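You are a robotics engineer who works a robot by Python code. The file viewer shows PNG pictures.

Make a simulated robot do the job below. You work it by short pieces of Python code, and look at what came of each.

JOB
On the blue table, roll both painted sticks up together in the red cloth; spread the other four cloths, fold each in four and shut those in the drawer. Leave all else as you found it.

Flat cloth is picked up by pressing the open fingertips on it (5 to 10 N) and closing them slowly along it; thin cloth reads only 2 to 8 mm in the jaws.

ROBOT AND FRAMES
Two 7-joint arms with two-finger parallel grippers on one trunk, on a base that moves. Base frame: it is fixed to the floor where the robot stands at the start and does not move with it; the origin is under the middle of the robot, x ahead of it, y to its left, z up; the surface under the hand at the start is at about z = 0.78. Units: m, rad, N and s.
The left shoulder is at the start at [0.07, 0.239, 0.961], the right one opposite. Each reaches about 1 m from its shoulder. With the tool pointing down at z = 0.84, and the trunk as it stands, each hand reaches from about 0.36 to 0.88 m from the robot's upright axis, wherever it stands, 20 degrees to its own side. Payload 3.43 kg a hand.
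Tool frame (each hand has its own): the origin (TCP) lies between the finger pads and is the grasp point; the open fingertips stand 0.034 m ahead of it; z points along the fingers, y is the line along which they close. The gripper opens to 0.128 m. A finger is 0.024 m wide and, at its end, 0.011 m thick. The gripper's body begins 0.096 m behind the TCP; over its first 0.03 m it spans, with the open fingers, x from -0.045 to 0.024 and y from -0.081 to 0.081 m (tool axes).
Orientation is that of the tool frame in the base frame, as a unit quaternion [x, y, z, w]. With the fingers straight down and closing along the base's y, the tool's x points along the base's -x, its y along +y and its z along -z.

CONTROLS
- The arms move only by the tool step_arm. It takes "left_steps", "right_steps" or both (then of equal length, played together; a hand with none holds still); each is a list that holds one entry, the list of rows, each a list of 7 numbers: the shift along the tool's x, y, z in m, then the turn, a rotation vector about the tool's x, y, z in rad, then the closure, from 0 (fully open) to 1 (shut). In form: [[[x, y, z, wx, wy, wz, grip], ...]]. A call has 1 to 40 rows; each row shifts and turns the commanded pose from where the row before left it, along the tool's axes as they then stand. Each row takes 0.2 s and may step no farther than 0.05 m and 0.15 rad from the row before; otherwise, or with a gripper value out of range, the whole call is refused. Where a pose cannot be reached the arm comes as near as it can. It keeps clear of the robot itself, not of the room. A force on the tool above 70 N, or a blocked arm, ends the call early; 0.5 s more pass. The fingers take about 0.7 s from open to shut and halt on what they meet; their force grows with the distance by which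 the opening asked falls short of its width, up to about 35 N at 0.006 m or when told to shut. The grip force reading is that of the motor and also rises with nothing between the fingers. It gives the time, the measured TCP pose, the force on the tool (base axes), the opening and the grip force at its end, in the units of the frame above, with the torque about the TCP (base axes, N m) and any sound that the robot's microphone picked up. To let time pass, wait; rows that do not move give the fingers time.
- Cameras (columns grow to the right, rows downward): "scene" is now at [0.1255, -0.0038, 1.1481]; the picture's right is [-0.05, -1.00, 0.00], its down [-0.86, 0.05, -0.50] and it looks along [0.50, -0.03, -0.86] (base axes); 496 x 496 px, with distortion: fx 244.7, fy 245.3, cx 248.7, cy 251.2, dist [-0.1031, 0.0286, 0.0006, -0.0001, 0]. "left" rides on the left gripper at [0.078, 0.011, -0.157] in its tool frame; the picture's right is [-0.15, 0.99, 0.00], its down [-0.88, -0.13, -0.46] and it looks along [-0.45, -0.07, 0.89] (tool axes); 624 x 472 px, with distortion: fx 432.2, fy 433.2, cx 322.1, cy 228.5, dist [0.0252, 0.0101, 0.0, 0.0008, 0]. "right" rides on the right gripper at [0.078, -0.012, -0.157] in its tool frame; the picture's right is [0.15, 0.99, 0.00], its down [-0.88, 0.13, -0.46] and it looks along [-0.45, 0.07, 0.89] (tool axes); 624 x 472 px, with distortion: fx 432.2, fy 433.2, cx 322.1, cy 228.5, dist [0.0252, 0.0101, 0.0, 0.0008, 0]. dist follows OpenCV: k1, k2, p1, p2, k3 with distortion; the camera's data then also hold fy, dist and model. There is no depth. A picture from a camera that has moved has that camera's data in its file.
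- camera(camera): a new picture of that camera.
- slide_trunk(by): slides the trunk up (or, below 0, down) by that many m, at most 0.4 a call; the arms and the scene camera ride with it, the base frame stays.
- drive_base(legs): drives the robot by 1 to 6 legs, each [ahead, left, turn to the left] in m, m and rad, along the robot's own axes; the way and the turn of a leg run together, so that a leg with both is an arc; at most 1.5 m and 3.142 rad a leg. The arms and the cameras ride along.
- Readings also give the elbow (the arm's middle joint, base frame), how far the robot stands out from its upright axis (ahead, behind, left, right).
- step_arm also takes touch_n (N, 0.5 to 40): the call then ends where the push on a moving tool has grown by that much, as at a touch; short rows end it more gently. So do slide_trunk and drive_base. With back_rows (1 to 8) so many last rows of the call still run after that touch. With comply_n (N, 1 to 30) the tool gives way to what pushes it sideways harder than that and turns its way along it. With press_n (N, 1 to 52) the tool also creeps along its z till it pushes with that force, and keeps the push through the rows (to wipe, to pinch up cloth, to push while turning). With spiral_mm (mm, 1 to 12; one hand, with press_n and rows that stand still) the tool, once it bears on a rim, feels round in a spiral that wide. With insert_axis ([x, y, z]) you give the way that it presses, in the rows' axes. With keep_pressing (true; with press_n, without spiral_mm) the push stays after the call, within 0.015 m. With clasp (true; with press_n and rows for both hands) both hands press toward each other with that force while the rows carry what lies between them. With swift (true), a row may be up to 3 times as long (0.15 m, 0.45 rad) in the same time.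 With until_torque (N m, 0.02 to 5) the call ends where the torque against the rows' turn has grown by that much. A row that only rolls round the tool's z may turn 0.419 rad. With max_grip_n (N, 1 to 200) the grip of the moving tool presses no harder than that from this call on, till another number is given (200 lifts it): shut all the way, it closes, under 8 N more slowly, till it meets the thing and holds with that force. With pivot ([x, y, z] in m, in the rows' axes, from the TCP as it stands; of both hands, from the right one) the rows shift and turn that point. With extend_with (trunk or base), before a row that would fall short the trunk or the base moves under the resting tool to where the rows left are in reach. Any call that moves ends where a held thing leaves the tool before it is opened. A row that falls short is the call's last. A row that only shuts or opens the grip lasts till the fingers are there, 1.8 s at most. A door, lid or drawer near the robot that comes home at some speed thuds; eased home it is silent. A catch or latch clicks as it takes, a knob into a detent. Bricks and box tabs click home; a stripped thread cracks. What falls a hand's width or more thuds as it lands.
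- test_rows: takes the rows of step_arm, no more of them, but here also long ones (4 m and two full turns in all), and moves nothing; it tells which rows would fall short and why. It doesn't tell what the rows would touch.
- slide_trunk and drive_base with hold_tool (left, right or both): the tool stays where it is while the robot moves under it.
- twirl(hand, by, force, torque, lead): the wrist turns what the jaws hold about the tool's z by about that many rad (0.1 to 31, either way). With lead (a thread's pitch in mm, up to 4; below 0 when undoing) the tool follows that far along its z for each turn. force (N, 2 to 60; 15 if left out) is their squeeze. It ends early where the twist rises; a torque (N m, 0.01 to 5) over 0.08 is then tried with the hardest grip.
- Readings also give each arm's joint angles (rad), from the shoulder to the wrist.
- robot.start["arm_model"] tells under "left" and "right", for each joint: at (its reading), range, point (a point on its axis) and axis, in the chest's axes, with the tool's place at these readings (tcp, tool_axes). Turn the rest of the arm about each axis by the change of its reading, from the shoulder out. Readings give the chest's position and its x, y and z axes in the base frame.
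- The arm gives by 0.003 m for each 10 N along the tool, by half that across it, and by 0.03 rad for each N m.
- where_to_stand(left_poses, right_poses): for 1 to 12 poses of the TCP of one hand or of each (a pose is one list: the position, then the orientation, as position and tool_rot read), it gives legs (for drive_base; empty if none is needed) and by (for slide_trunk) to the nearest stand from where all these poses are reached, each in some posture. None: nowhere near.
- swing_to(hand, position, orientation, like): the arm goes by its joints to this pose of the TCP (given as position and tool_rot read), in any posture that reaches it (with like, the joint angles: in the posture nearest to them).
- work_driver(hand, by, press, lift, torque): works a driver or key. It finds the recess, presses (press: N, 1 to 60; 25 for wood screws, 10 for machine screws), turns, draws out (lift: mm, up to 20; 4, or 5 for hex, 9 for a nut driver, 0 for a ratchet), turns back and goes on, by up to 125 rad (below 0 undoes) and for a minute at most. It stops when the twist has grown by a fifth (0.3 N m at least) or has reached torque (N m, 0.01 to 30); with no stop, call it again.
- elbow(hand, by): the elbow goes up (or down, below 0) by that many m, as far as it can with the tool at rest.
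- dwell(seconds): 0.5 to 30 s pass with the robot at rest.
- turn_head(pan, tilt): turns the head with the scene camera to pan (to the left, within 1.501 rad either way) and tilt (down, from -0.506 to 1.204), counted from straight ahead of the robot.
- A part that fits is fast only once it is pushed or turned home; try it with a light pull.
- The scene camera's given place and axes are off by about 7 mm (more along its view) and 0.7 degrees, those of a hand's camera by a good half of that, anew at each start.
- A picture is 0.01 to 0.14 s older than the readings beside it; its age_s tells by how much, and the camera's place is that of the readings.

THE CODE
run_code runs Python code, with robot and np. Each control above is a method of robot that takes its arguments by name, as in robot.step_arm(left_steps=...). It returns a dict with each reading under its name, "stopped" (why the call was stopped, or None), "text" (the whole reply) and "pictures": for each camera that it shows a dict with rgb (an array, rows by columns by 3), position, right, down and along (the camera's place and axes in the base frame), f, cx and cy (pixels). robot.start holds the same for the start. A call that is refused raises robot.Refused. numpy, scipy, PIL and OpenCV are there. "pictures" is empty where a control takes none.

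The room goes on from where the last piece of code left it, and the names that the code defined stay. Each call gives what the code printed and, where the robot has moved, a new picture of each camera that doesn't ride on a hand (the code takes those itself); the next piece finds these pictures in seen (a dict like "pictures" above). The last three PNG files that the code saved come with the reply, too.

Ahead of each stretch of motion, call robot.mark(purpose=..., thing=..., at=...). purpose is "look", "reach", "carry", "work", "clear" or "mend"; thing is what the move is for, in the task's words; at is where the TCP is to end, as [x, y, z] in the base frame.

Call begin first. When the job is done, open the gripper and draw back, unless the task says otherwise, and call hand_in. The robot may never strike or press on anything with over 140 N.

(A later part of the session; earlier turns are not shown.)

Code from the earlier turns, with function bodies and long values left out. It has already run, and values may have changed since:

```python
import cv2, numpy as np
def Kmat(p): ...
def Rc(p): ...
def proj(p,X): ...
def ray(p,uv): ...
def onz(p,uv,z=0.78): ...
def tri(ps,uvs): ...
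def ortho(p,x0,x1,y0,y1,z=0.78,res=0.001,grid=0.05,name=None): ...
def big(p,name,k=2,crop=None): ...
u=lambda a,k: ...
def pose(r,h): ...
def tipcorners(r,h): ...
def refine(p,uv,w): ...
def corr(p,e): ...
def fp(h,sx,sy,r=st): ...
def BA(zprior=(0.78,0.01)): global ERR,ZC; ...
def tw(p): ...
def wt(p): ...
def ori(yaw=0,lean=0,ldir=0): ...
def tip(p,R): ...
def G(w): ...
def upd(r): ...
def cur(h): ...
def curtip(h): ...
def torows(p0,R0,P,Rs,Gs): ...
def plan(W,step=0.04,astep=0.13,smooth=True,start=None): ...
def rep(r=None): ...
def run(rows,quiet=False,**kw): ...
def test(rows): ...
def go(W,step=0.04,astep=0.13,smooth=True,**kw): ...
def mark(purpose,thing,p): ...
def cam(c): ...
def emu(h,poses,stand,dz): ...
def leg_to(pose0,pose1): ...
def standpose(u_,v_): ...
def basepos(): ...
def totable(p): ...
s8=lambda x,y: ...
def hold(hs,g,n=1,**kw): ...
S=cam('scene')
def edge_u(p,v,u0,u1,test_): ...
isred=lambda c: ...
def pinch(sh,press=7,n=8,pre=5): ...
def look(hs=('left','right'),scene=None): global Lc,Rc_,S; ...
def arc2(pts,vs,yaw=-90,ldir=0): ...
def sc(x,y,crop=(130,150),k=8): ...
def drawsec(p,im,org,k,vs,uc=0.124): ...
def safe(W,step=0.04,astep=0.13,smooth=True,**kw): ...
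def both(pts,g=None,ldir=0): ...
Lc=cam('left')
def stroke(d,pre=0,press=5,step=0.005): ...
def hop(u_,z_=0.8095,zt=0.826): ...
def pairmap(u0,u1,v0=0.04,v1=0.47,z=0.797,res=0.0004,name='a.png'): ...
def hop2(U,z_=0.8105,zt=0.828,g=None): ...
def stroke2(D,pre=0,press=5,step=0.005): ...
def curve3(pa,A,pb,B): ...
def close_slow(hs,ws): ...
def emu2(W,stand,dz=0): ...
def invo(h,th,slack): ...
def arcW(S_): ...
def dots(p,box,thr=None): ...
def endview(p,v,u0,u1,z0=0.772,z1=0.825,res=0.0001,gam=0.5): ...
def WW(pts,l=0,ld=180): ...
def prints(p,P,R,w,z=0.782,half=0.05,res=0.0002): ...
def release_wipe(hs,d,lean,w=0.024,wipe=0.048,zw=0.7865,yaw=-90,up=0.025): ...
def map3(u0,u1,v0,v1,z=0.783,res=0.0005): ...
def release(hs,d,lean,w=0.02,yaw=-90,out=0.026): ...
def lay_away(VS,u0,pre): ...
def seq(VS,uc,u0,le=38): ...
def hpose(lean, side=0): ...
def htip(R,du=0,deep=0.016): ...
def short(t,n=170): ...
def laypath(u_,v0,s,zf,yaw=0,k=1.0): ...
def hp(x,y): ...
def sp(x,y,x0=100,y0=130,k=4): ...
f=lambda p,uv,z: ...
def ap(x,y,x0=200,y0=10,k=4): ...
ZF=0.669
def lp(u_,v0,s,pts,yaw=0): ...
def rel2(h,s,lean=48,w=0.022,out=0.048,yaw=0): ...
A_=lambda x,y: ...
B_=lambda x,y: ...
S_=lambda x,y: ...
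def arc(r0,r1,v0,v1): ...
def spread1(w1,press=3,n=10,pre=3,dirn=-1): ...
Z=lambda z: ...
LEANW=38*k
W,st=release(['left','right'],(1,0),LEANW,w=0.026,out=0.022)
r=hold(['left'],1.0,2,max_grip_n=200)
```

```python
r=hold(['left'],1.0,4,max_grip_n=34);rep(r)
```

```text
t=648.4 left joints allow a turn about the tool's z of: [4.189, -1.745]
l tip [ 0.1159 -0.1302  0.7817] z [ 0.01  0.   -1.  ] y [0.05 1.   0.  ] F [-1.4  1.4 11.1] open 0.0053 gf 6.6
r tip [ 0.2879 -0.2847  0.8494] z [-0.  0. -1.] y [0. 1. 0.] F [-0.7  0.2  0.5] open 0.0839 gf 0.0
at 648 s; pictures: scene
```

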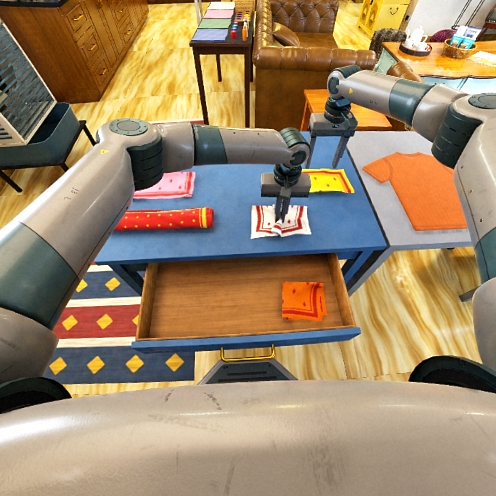

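```python
r=run({'left':[[0,0,0,0,0,0,float(G(0.013))],[0,0,0,0,0,0,1.0],[0,0,0,0,0,0,1.0]]},max_grip_n=200);rep(r)
look()
big(Lc,'a.png',4,(200,10,460,340))
```

```text
t=655.2 left joints allow a turn about the tool's z of: [4.189, -1.745]
l tip [ 0.1153 -0.13    0.7825] z [ 0.  0. -1.] y [0.05 1.   0.  ] F [-0.2  0.   1.1] open 0.0025 gf 35.0
r tip [ 0.2883 -0.285   0.8489] z [-0.  0. -1.] y [0. 1. 0.] F [ 0.1 -0.3  0.1] open 0.0839 gf 0.0
at 655 s; pictures: scene, h.png, a.png
```

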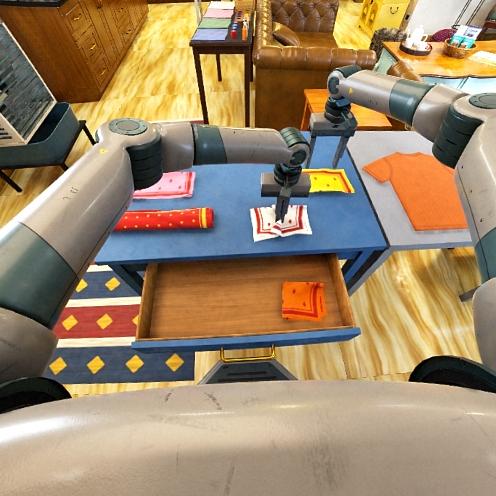

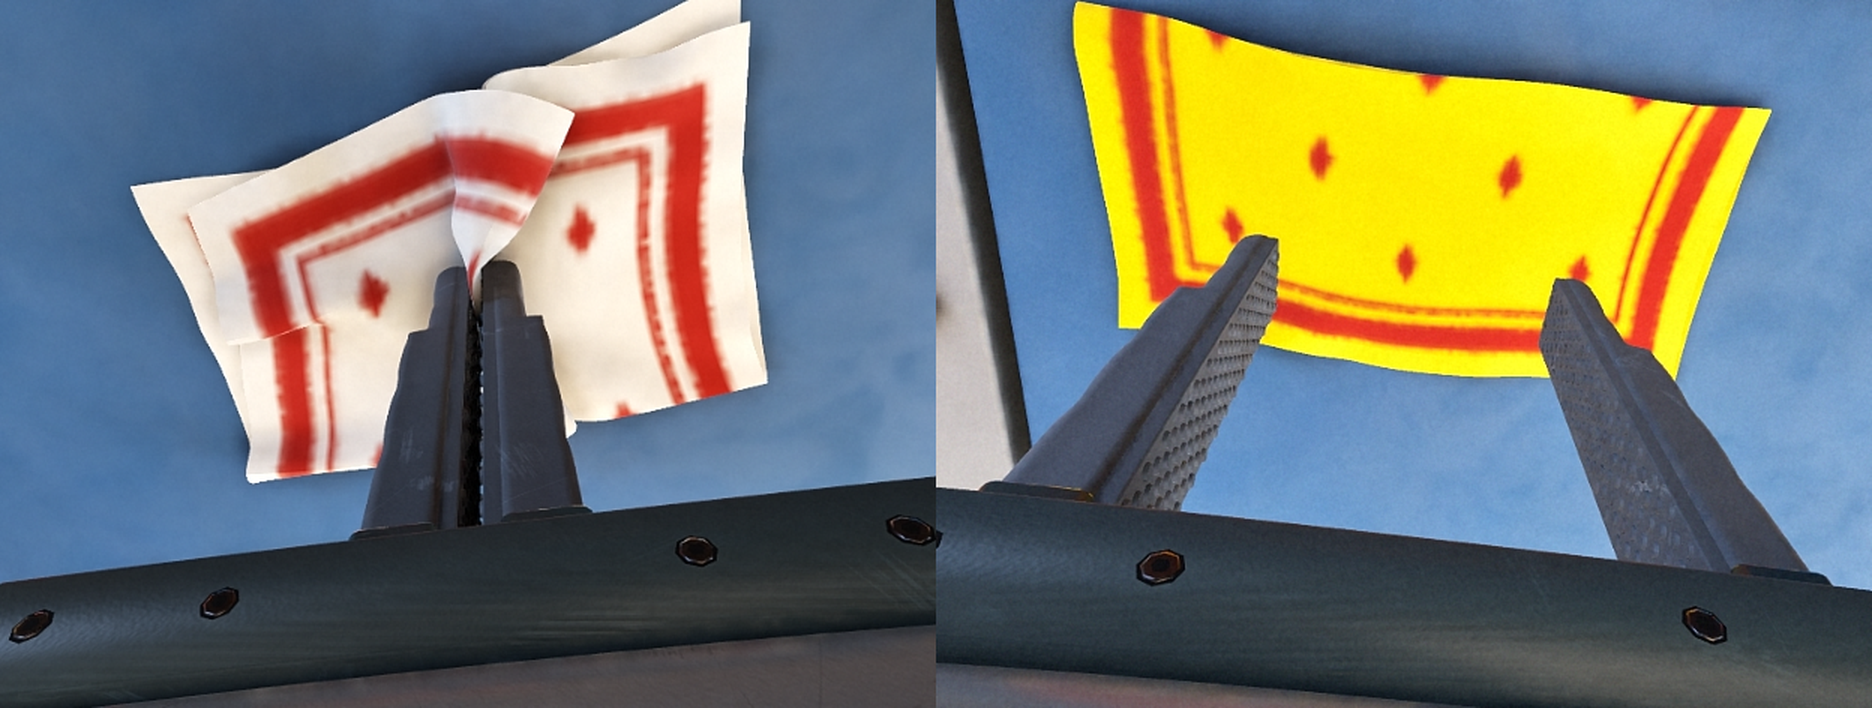

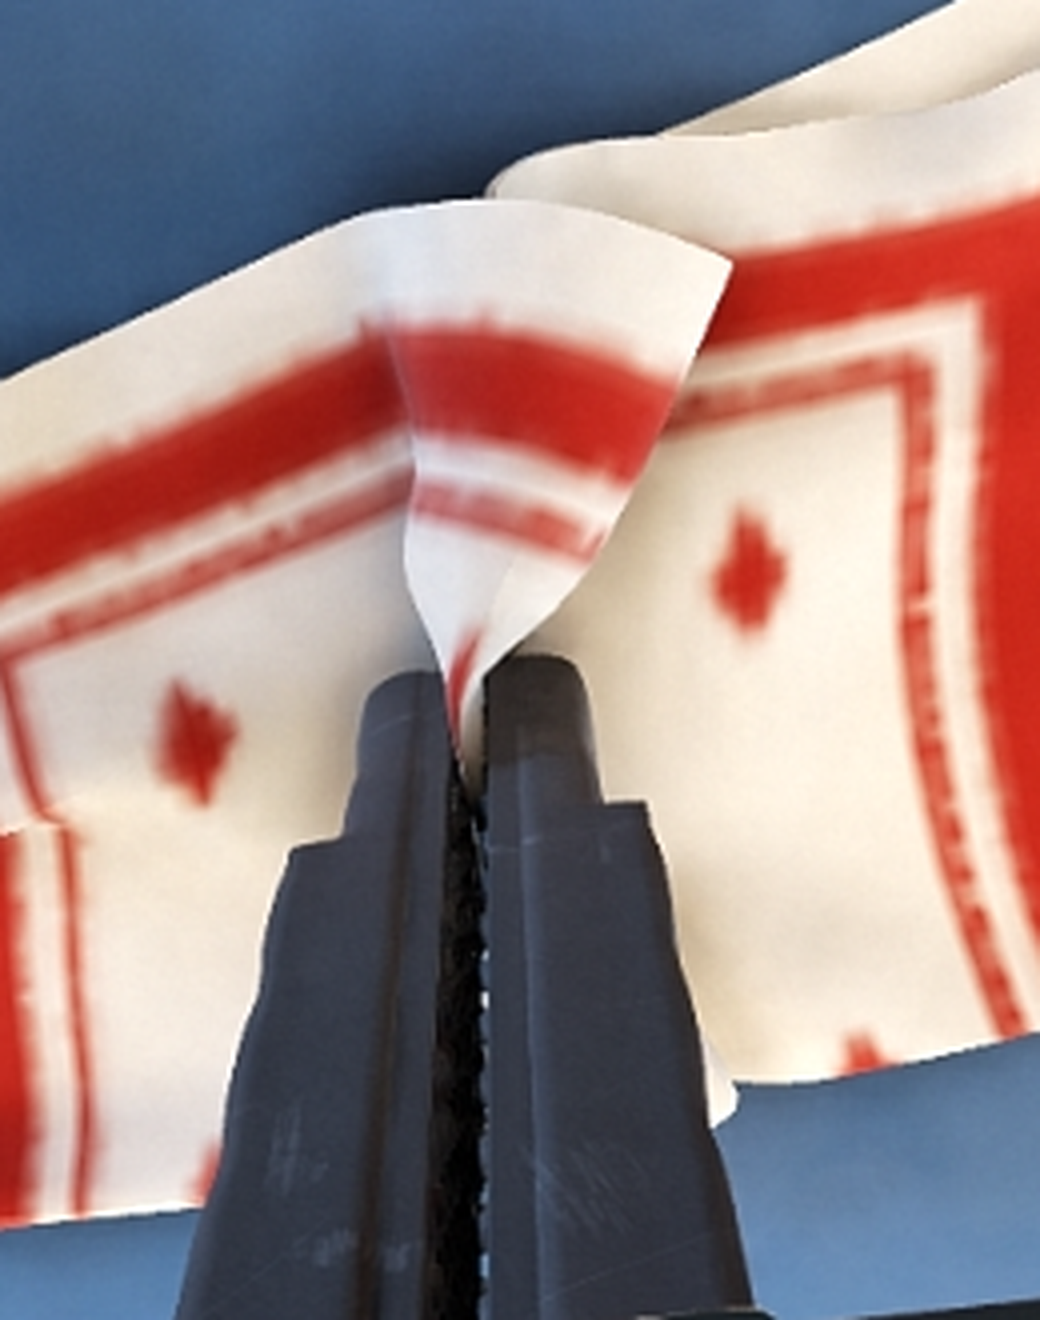

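```python
mark('work','white cloth',[0.115,-0.13,0.895])
r=safe({'left':[([0.1153,-0.13,0.825],ori(-3),None)]},0.012)
look(scene=(230,180,340,260,9))
big(Lc,'a.png',3,(120,0,520,340))
```

```text
l tip [ 0.1153 -0.1295  0.8191] z [ 0.   -0.01 -1.  ] y [ 0.05  1.   -0.01] F [-0.4 -0.1 -0.2] open 0.0025 gf 34.8
r tip [ 0.2883 -0.285   0.849 ] z [-0.  0. -1.] y [0. 1. 0.] F [ 0.3 -0.7  0.5] open 0.0839 gf 0.1
t=656.8
at 657 s; pictures: scene, h.png, s.png, a.png
```

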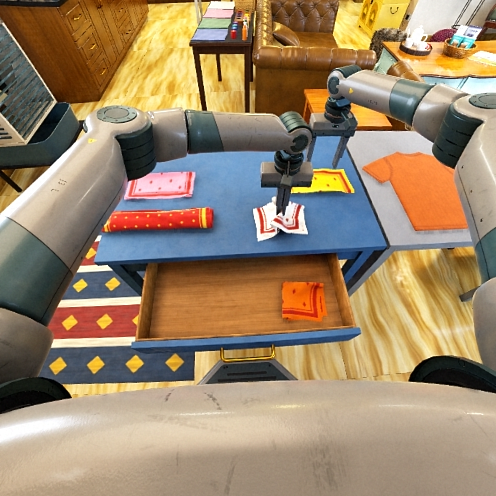

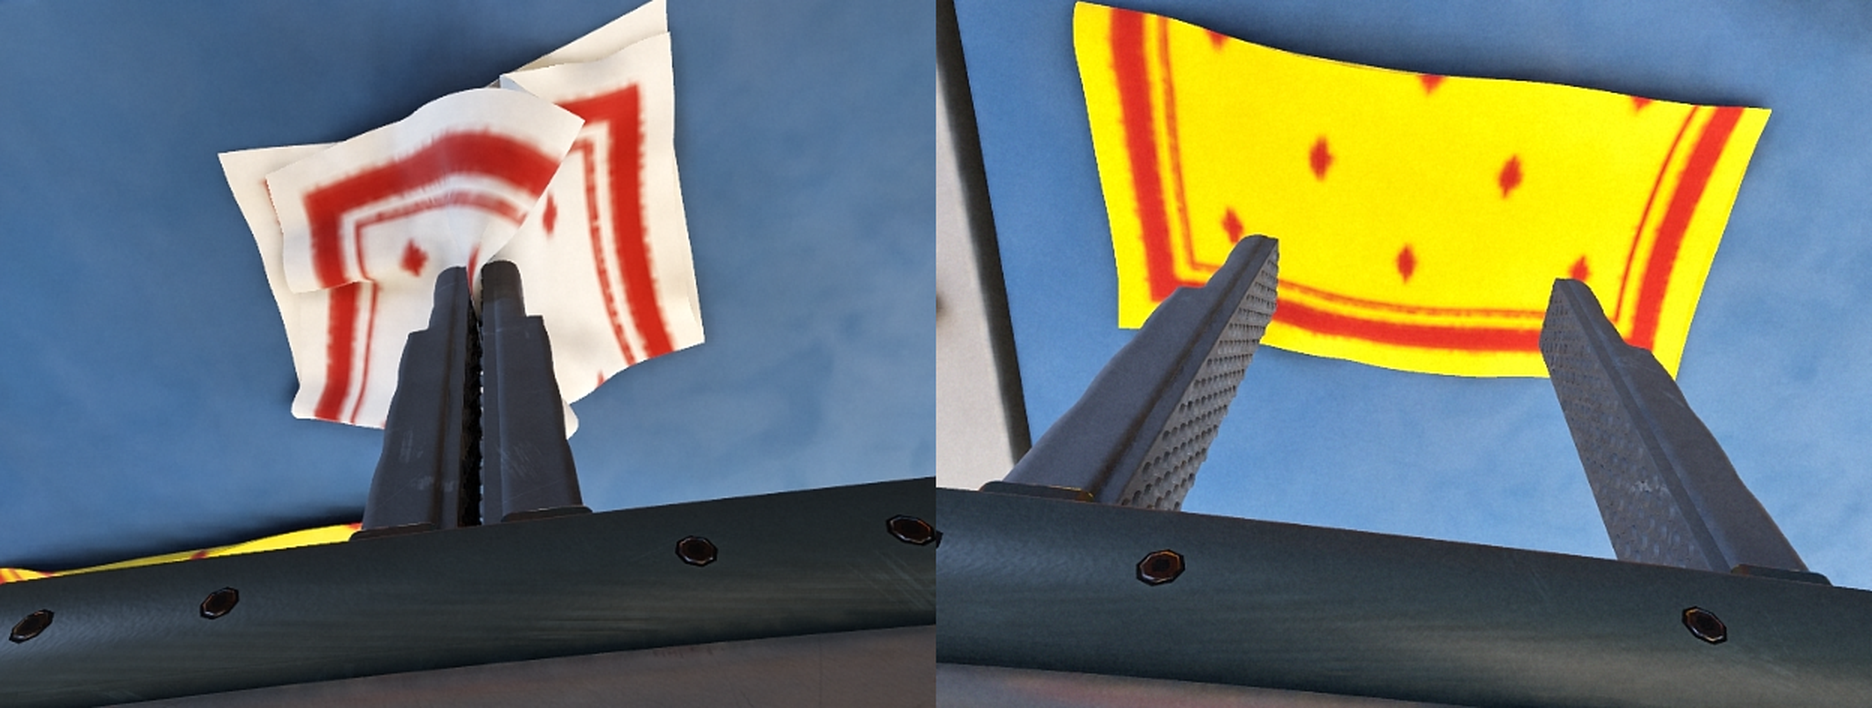

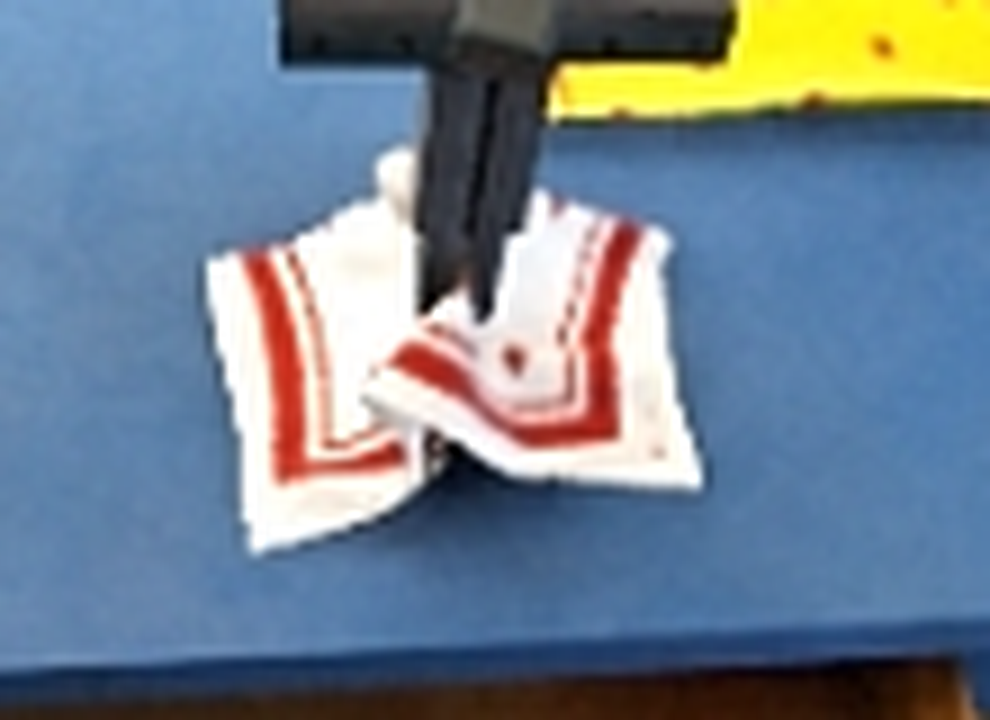

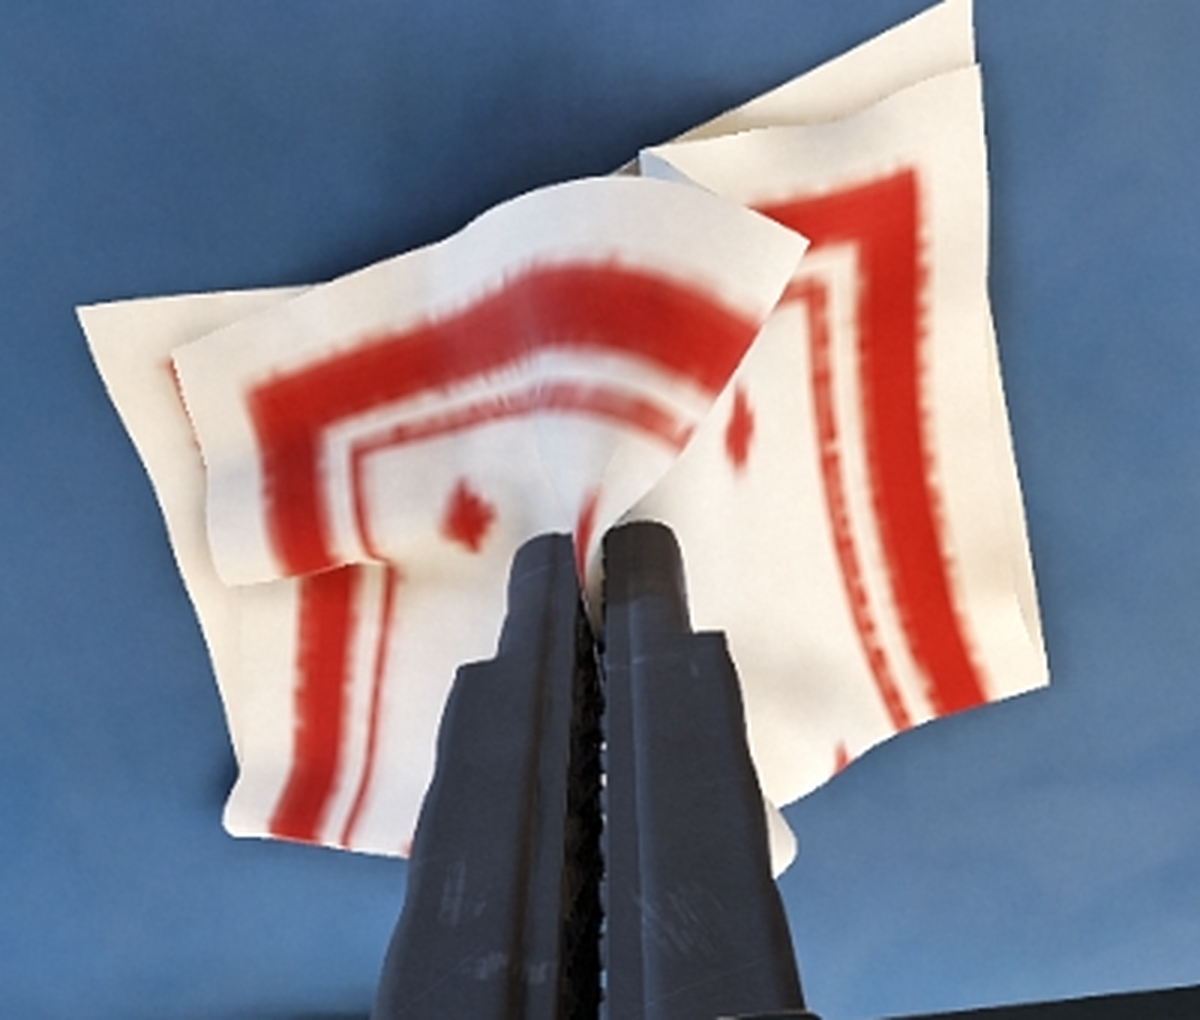

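```python
r=safe({'left':[([0.1153,-0.13,0.85],ori(-3),None),([0.1153,-0.13,0.875],ori(-3),None),([0.108,-0.125,0.897],ori(-2),None)]},[0.013,0.008,0.010])
look(scene=(240,160,330,250,11))
big(Lc,'a.png',4,(200,10,460,340))
```

```text
l tip [ 0.108  -0.1255  0.8974] z [ 0. -0. -1.] y [ 0.04  1.   -0.  ] F [-0.4 -0.2 -0.3] open 0.0025 gf 34.6
r tip [ 0.2883 -0.285   0.8489] z [-0.  0. -1.] y [0. 1. 0.] F [ 0.3 -0.4  0.5] open 0.0839 gf 0.0
t=659.2
at 660 s; pictures: scene, h.png, s.png, a.png
```

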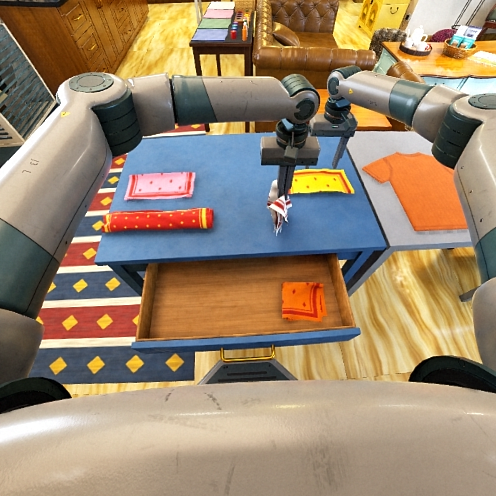

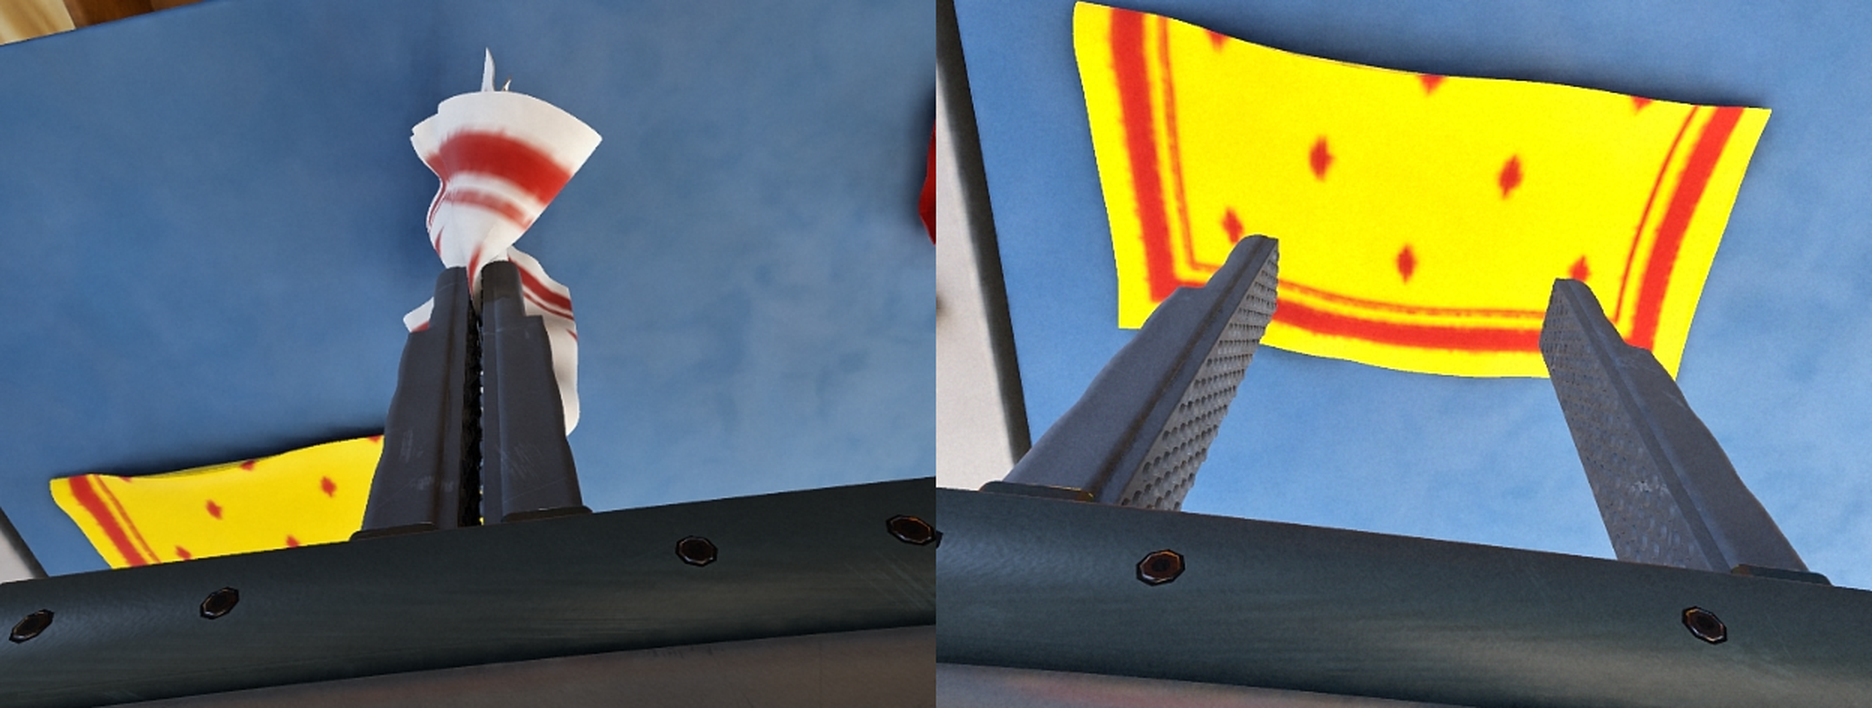

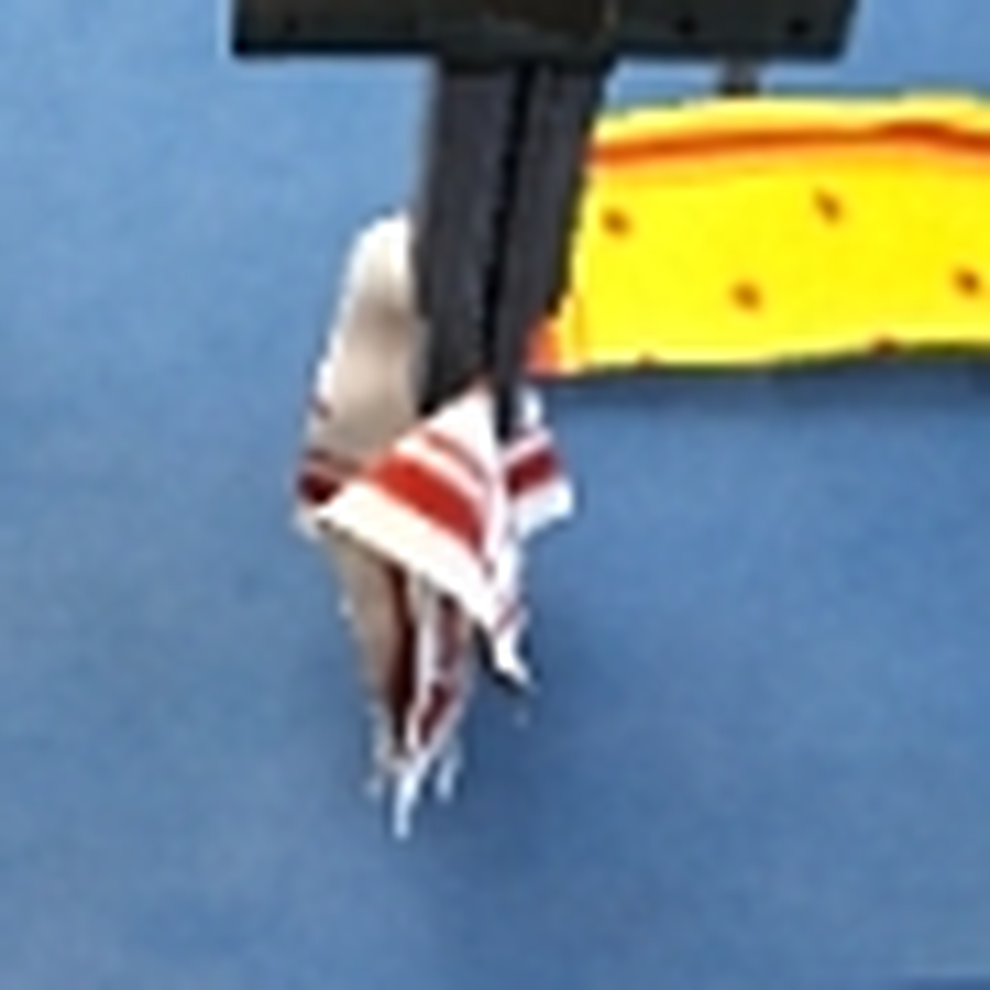

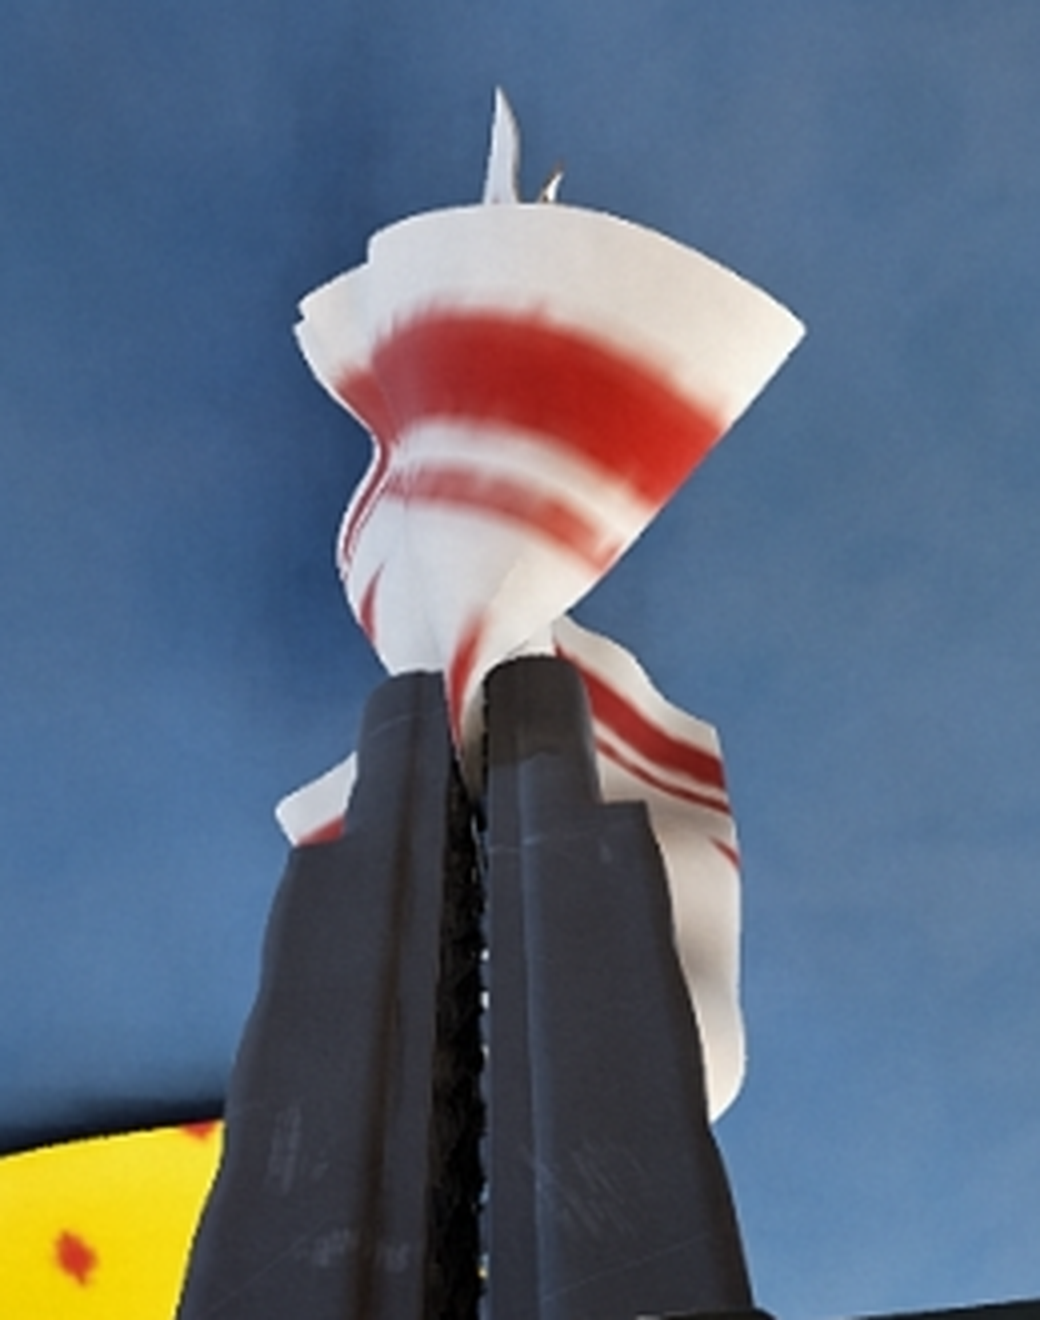

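```python
S_=lambda x,y:sp(x,y,240,160,11)
for nm,a,b in [('near1',(498,88),(402,835)),('near2',(560,163),(373,792)),('right outer',(297,325),(527,685)),('far R',(277,807),(574,503)),('far L',(716,728),(297,515)),('top near',(806,331),(313,513))]:
    X,res=tri([Lc,S],[ap(*a),S_(*b)]);print(nm,np.round(X-curtip('left'),3),np.round(res,4))
```

```text
near1 [-0.068  0.015 -0.091] [0.0003 0.0003]
near2 [-0.056  0.022 -0.087] [0.0001 0.0001]
right outer [-0.045 -0.018 -0.057] [0.0006 0.0006]
far R [ 0.036 -0.044 -0.079] [0.0004 0.0004]
far L [ 0.037  0.034 -0.082] [0.0008 0.0008]
top near [-0.045  0.043  0.013] [0.0012 0.0012]
at 660 s; pictures: none, as the robot has not moved
```

```python
mark('carry','white cloth',[-0.112,0.14,ZF+0.016])
LAY3=[(0.003,0.098,4),(0.015,0.087,9),(0.036,0.076,16),(0.058,0.060,25),(0.078,0.040,35),(0.093,0.023,43),(0.102,0.016,48)]
pre=[([0.06,-0.09,0.897],ori(-1),None),([-0.07,0.06,0.893],ori(0),None),([-0.108,0.19,0.875],ori(0),None),([-0.112,0.235,0.835],ori(0),None),([-0.112,0.242,0.795],ori(0),None),([-0.112,0.242,0.778],ori(0),None)]
stp=[0.018,0.032,0.028,0.02,0.014,0.008]
print(short(test(plan({'left':pre+lp(-0.112,0.242,-1,LAY3)},stp+[0.012]*7,0.07)),300))
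r=safe({'left':pre+lp(-0.112,0.242,-1,LAY3[:4])},stp+[0.007,0.008,0.012,0.013],0.07)
look(scene=(125,240,235,350,9))
big(Lc,'a.png',3,(120,0,520,340))
```

```text
OK
l tip [-0.1132  0.1843  0.7296] z [-0.01  0.42 -0.91] y [-0.    0.91  0.42] F [ 1.2 -0.  -0.8] open 0.0025 gf 34.9
r tip [ 0.2883 -0.2845  0.8492] z [-0.  0. -1.] y [0. 1. 0.] F [-0.2 -0.2 -0.1] open 0.0839 gf 0.1
t=667.2
at 667 s; pictures: scene, h.png, s.png, a.png
```

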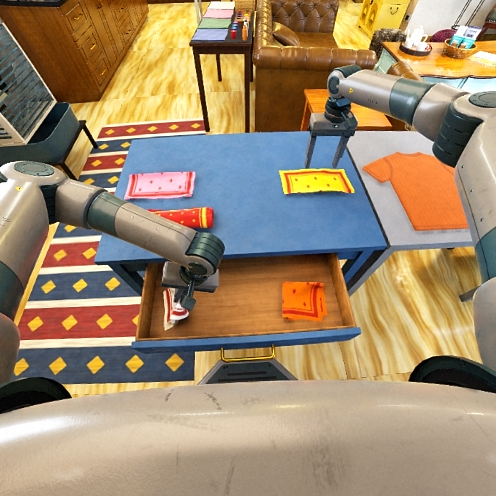

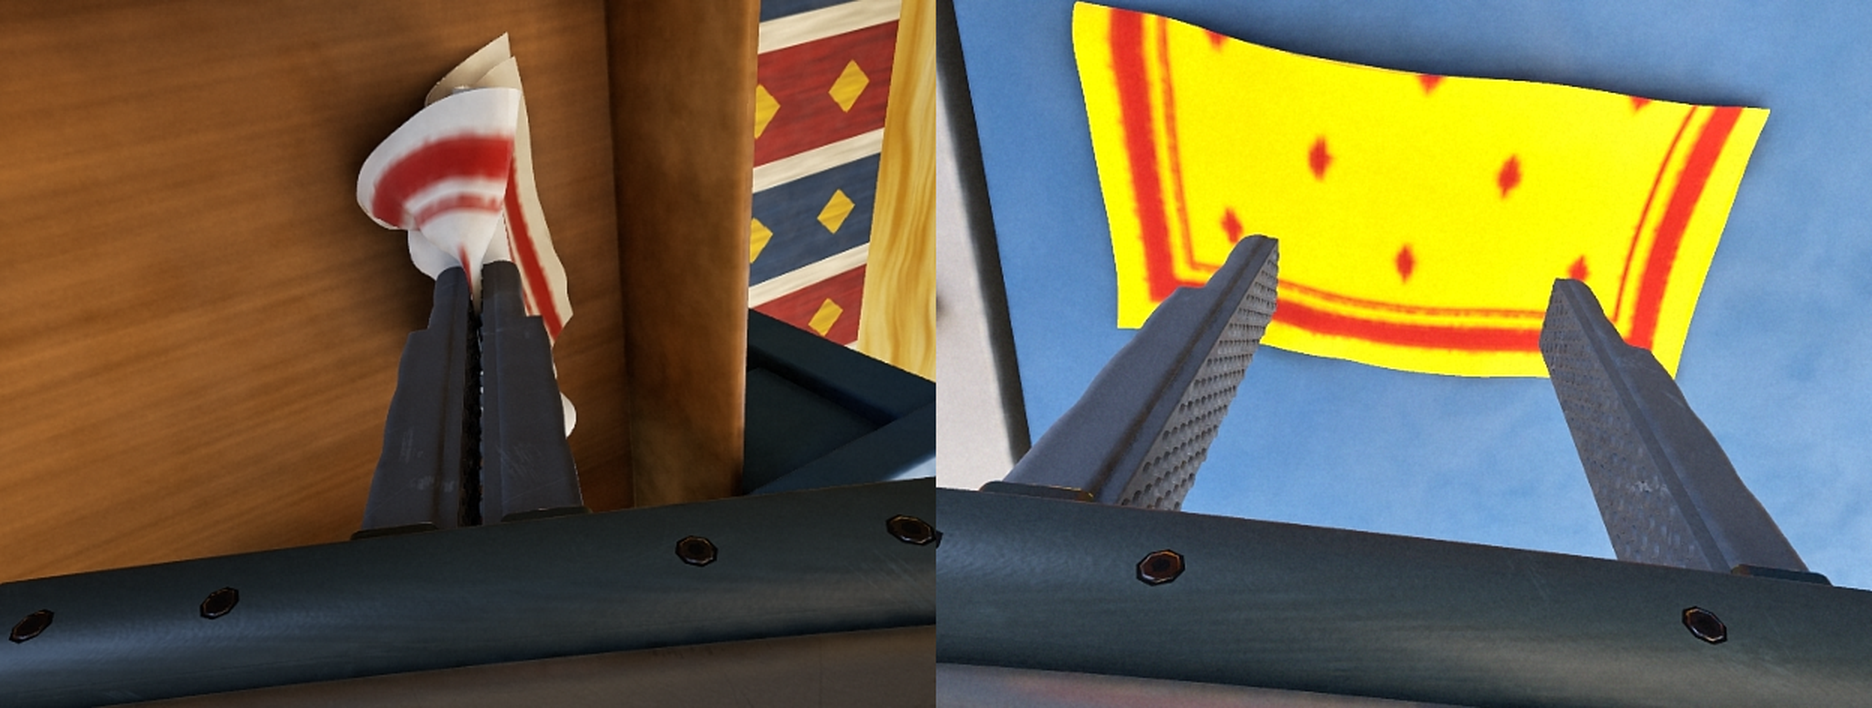

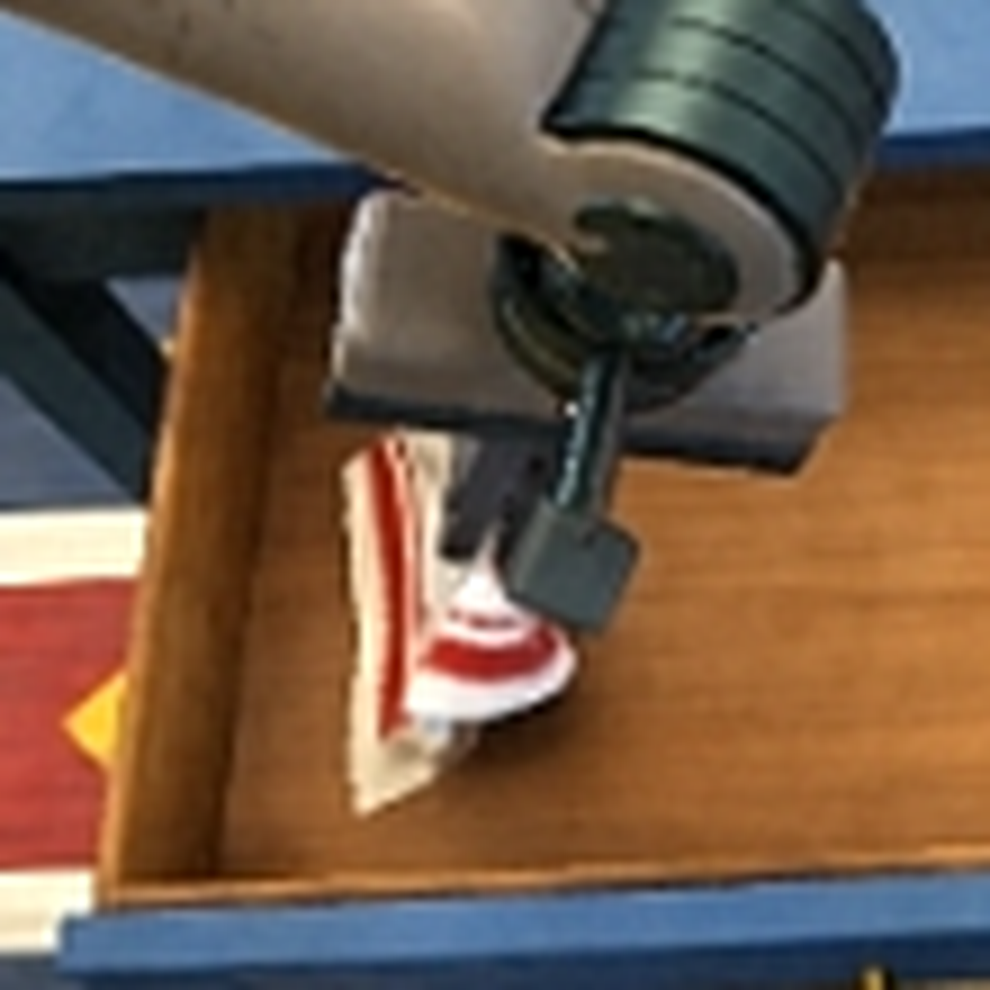

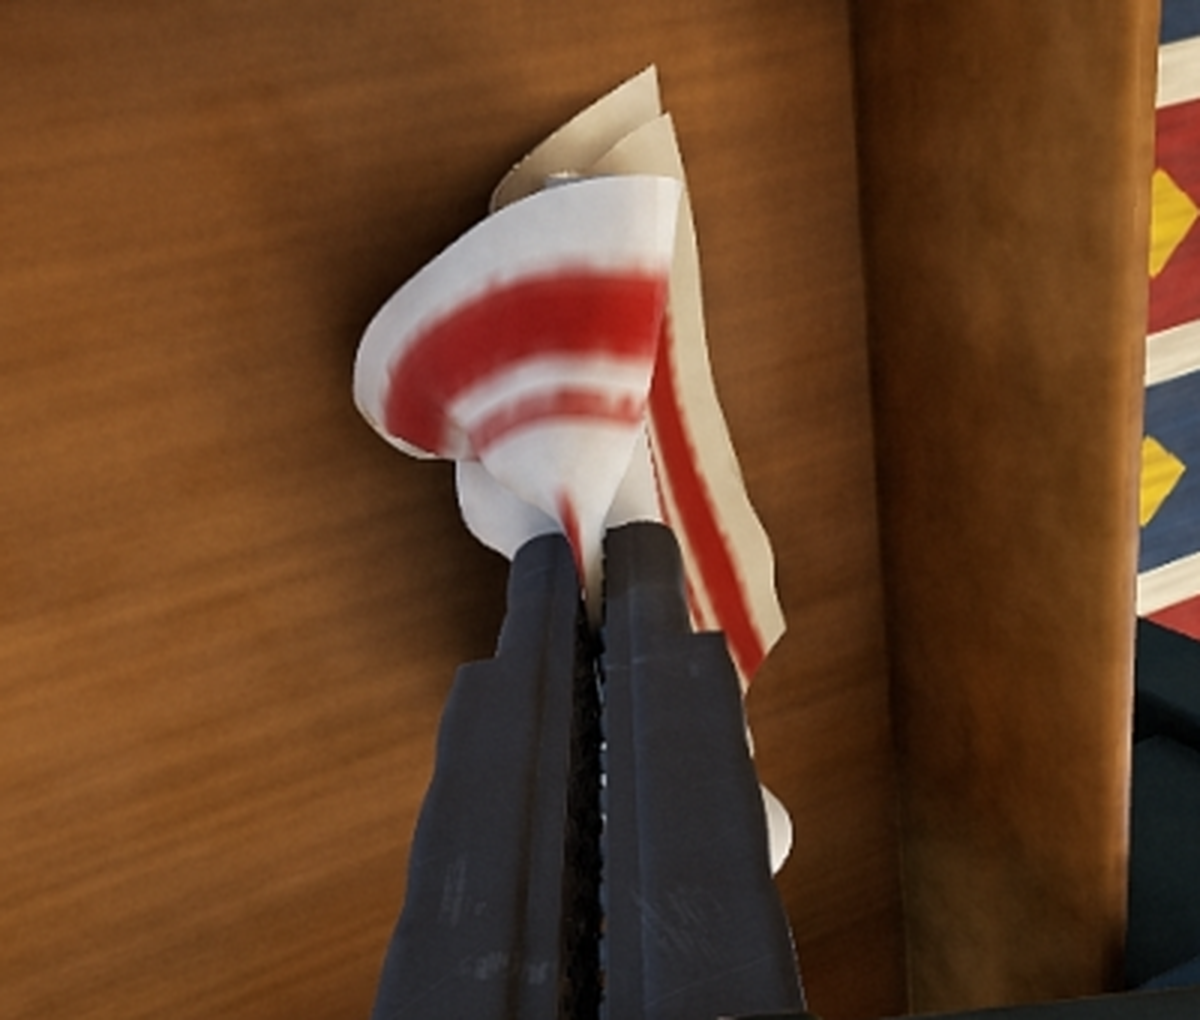

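```python
r=safe({'left':lp(-0.112,0.242,-1,LAY3[4:])},[0.012,0.012,0.008],0.07)
look(scene=(125,240,235,350,9))
big(Lc,'a.png',3,(120,0,520,340))
```

```text
l tip [-0.1121  0.1394  0.6849] z [ 0.    0.74 -0.67] y [-0.    0.67  0.74] F [ 2.3 -0.1 -1.2] open 0.0025 gf 34.7
r tip [ 0.2883 -0.2848  0.8491] z [-0.  0. -1.] y [0. 1. 0.] F [-0.4 -0.3  0.3] open 0.0839 gf 0.1
t=669.3
at 669 s; pictures: scene, h.png, s.png, a.png
```

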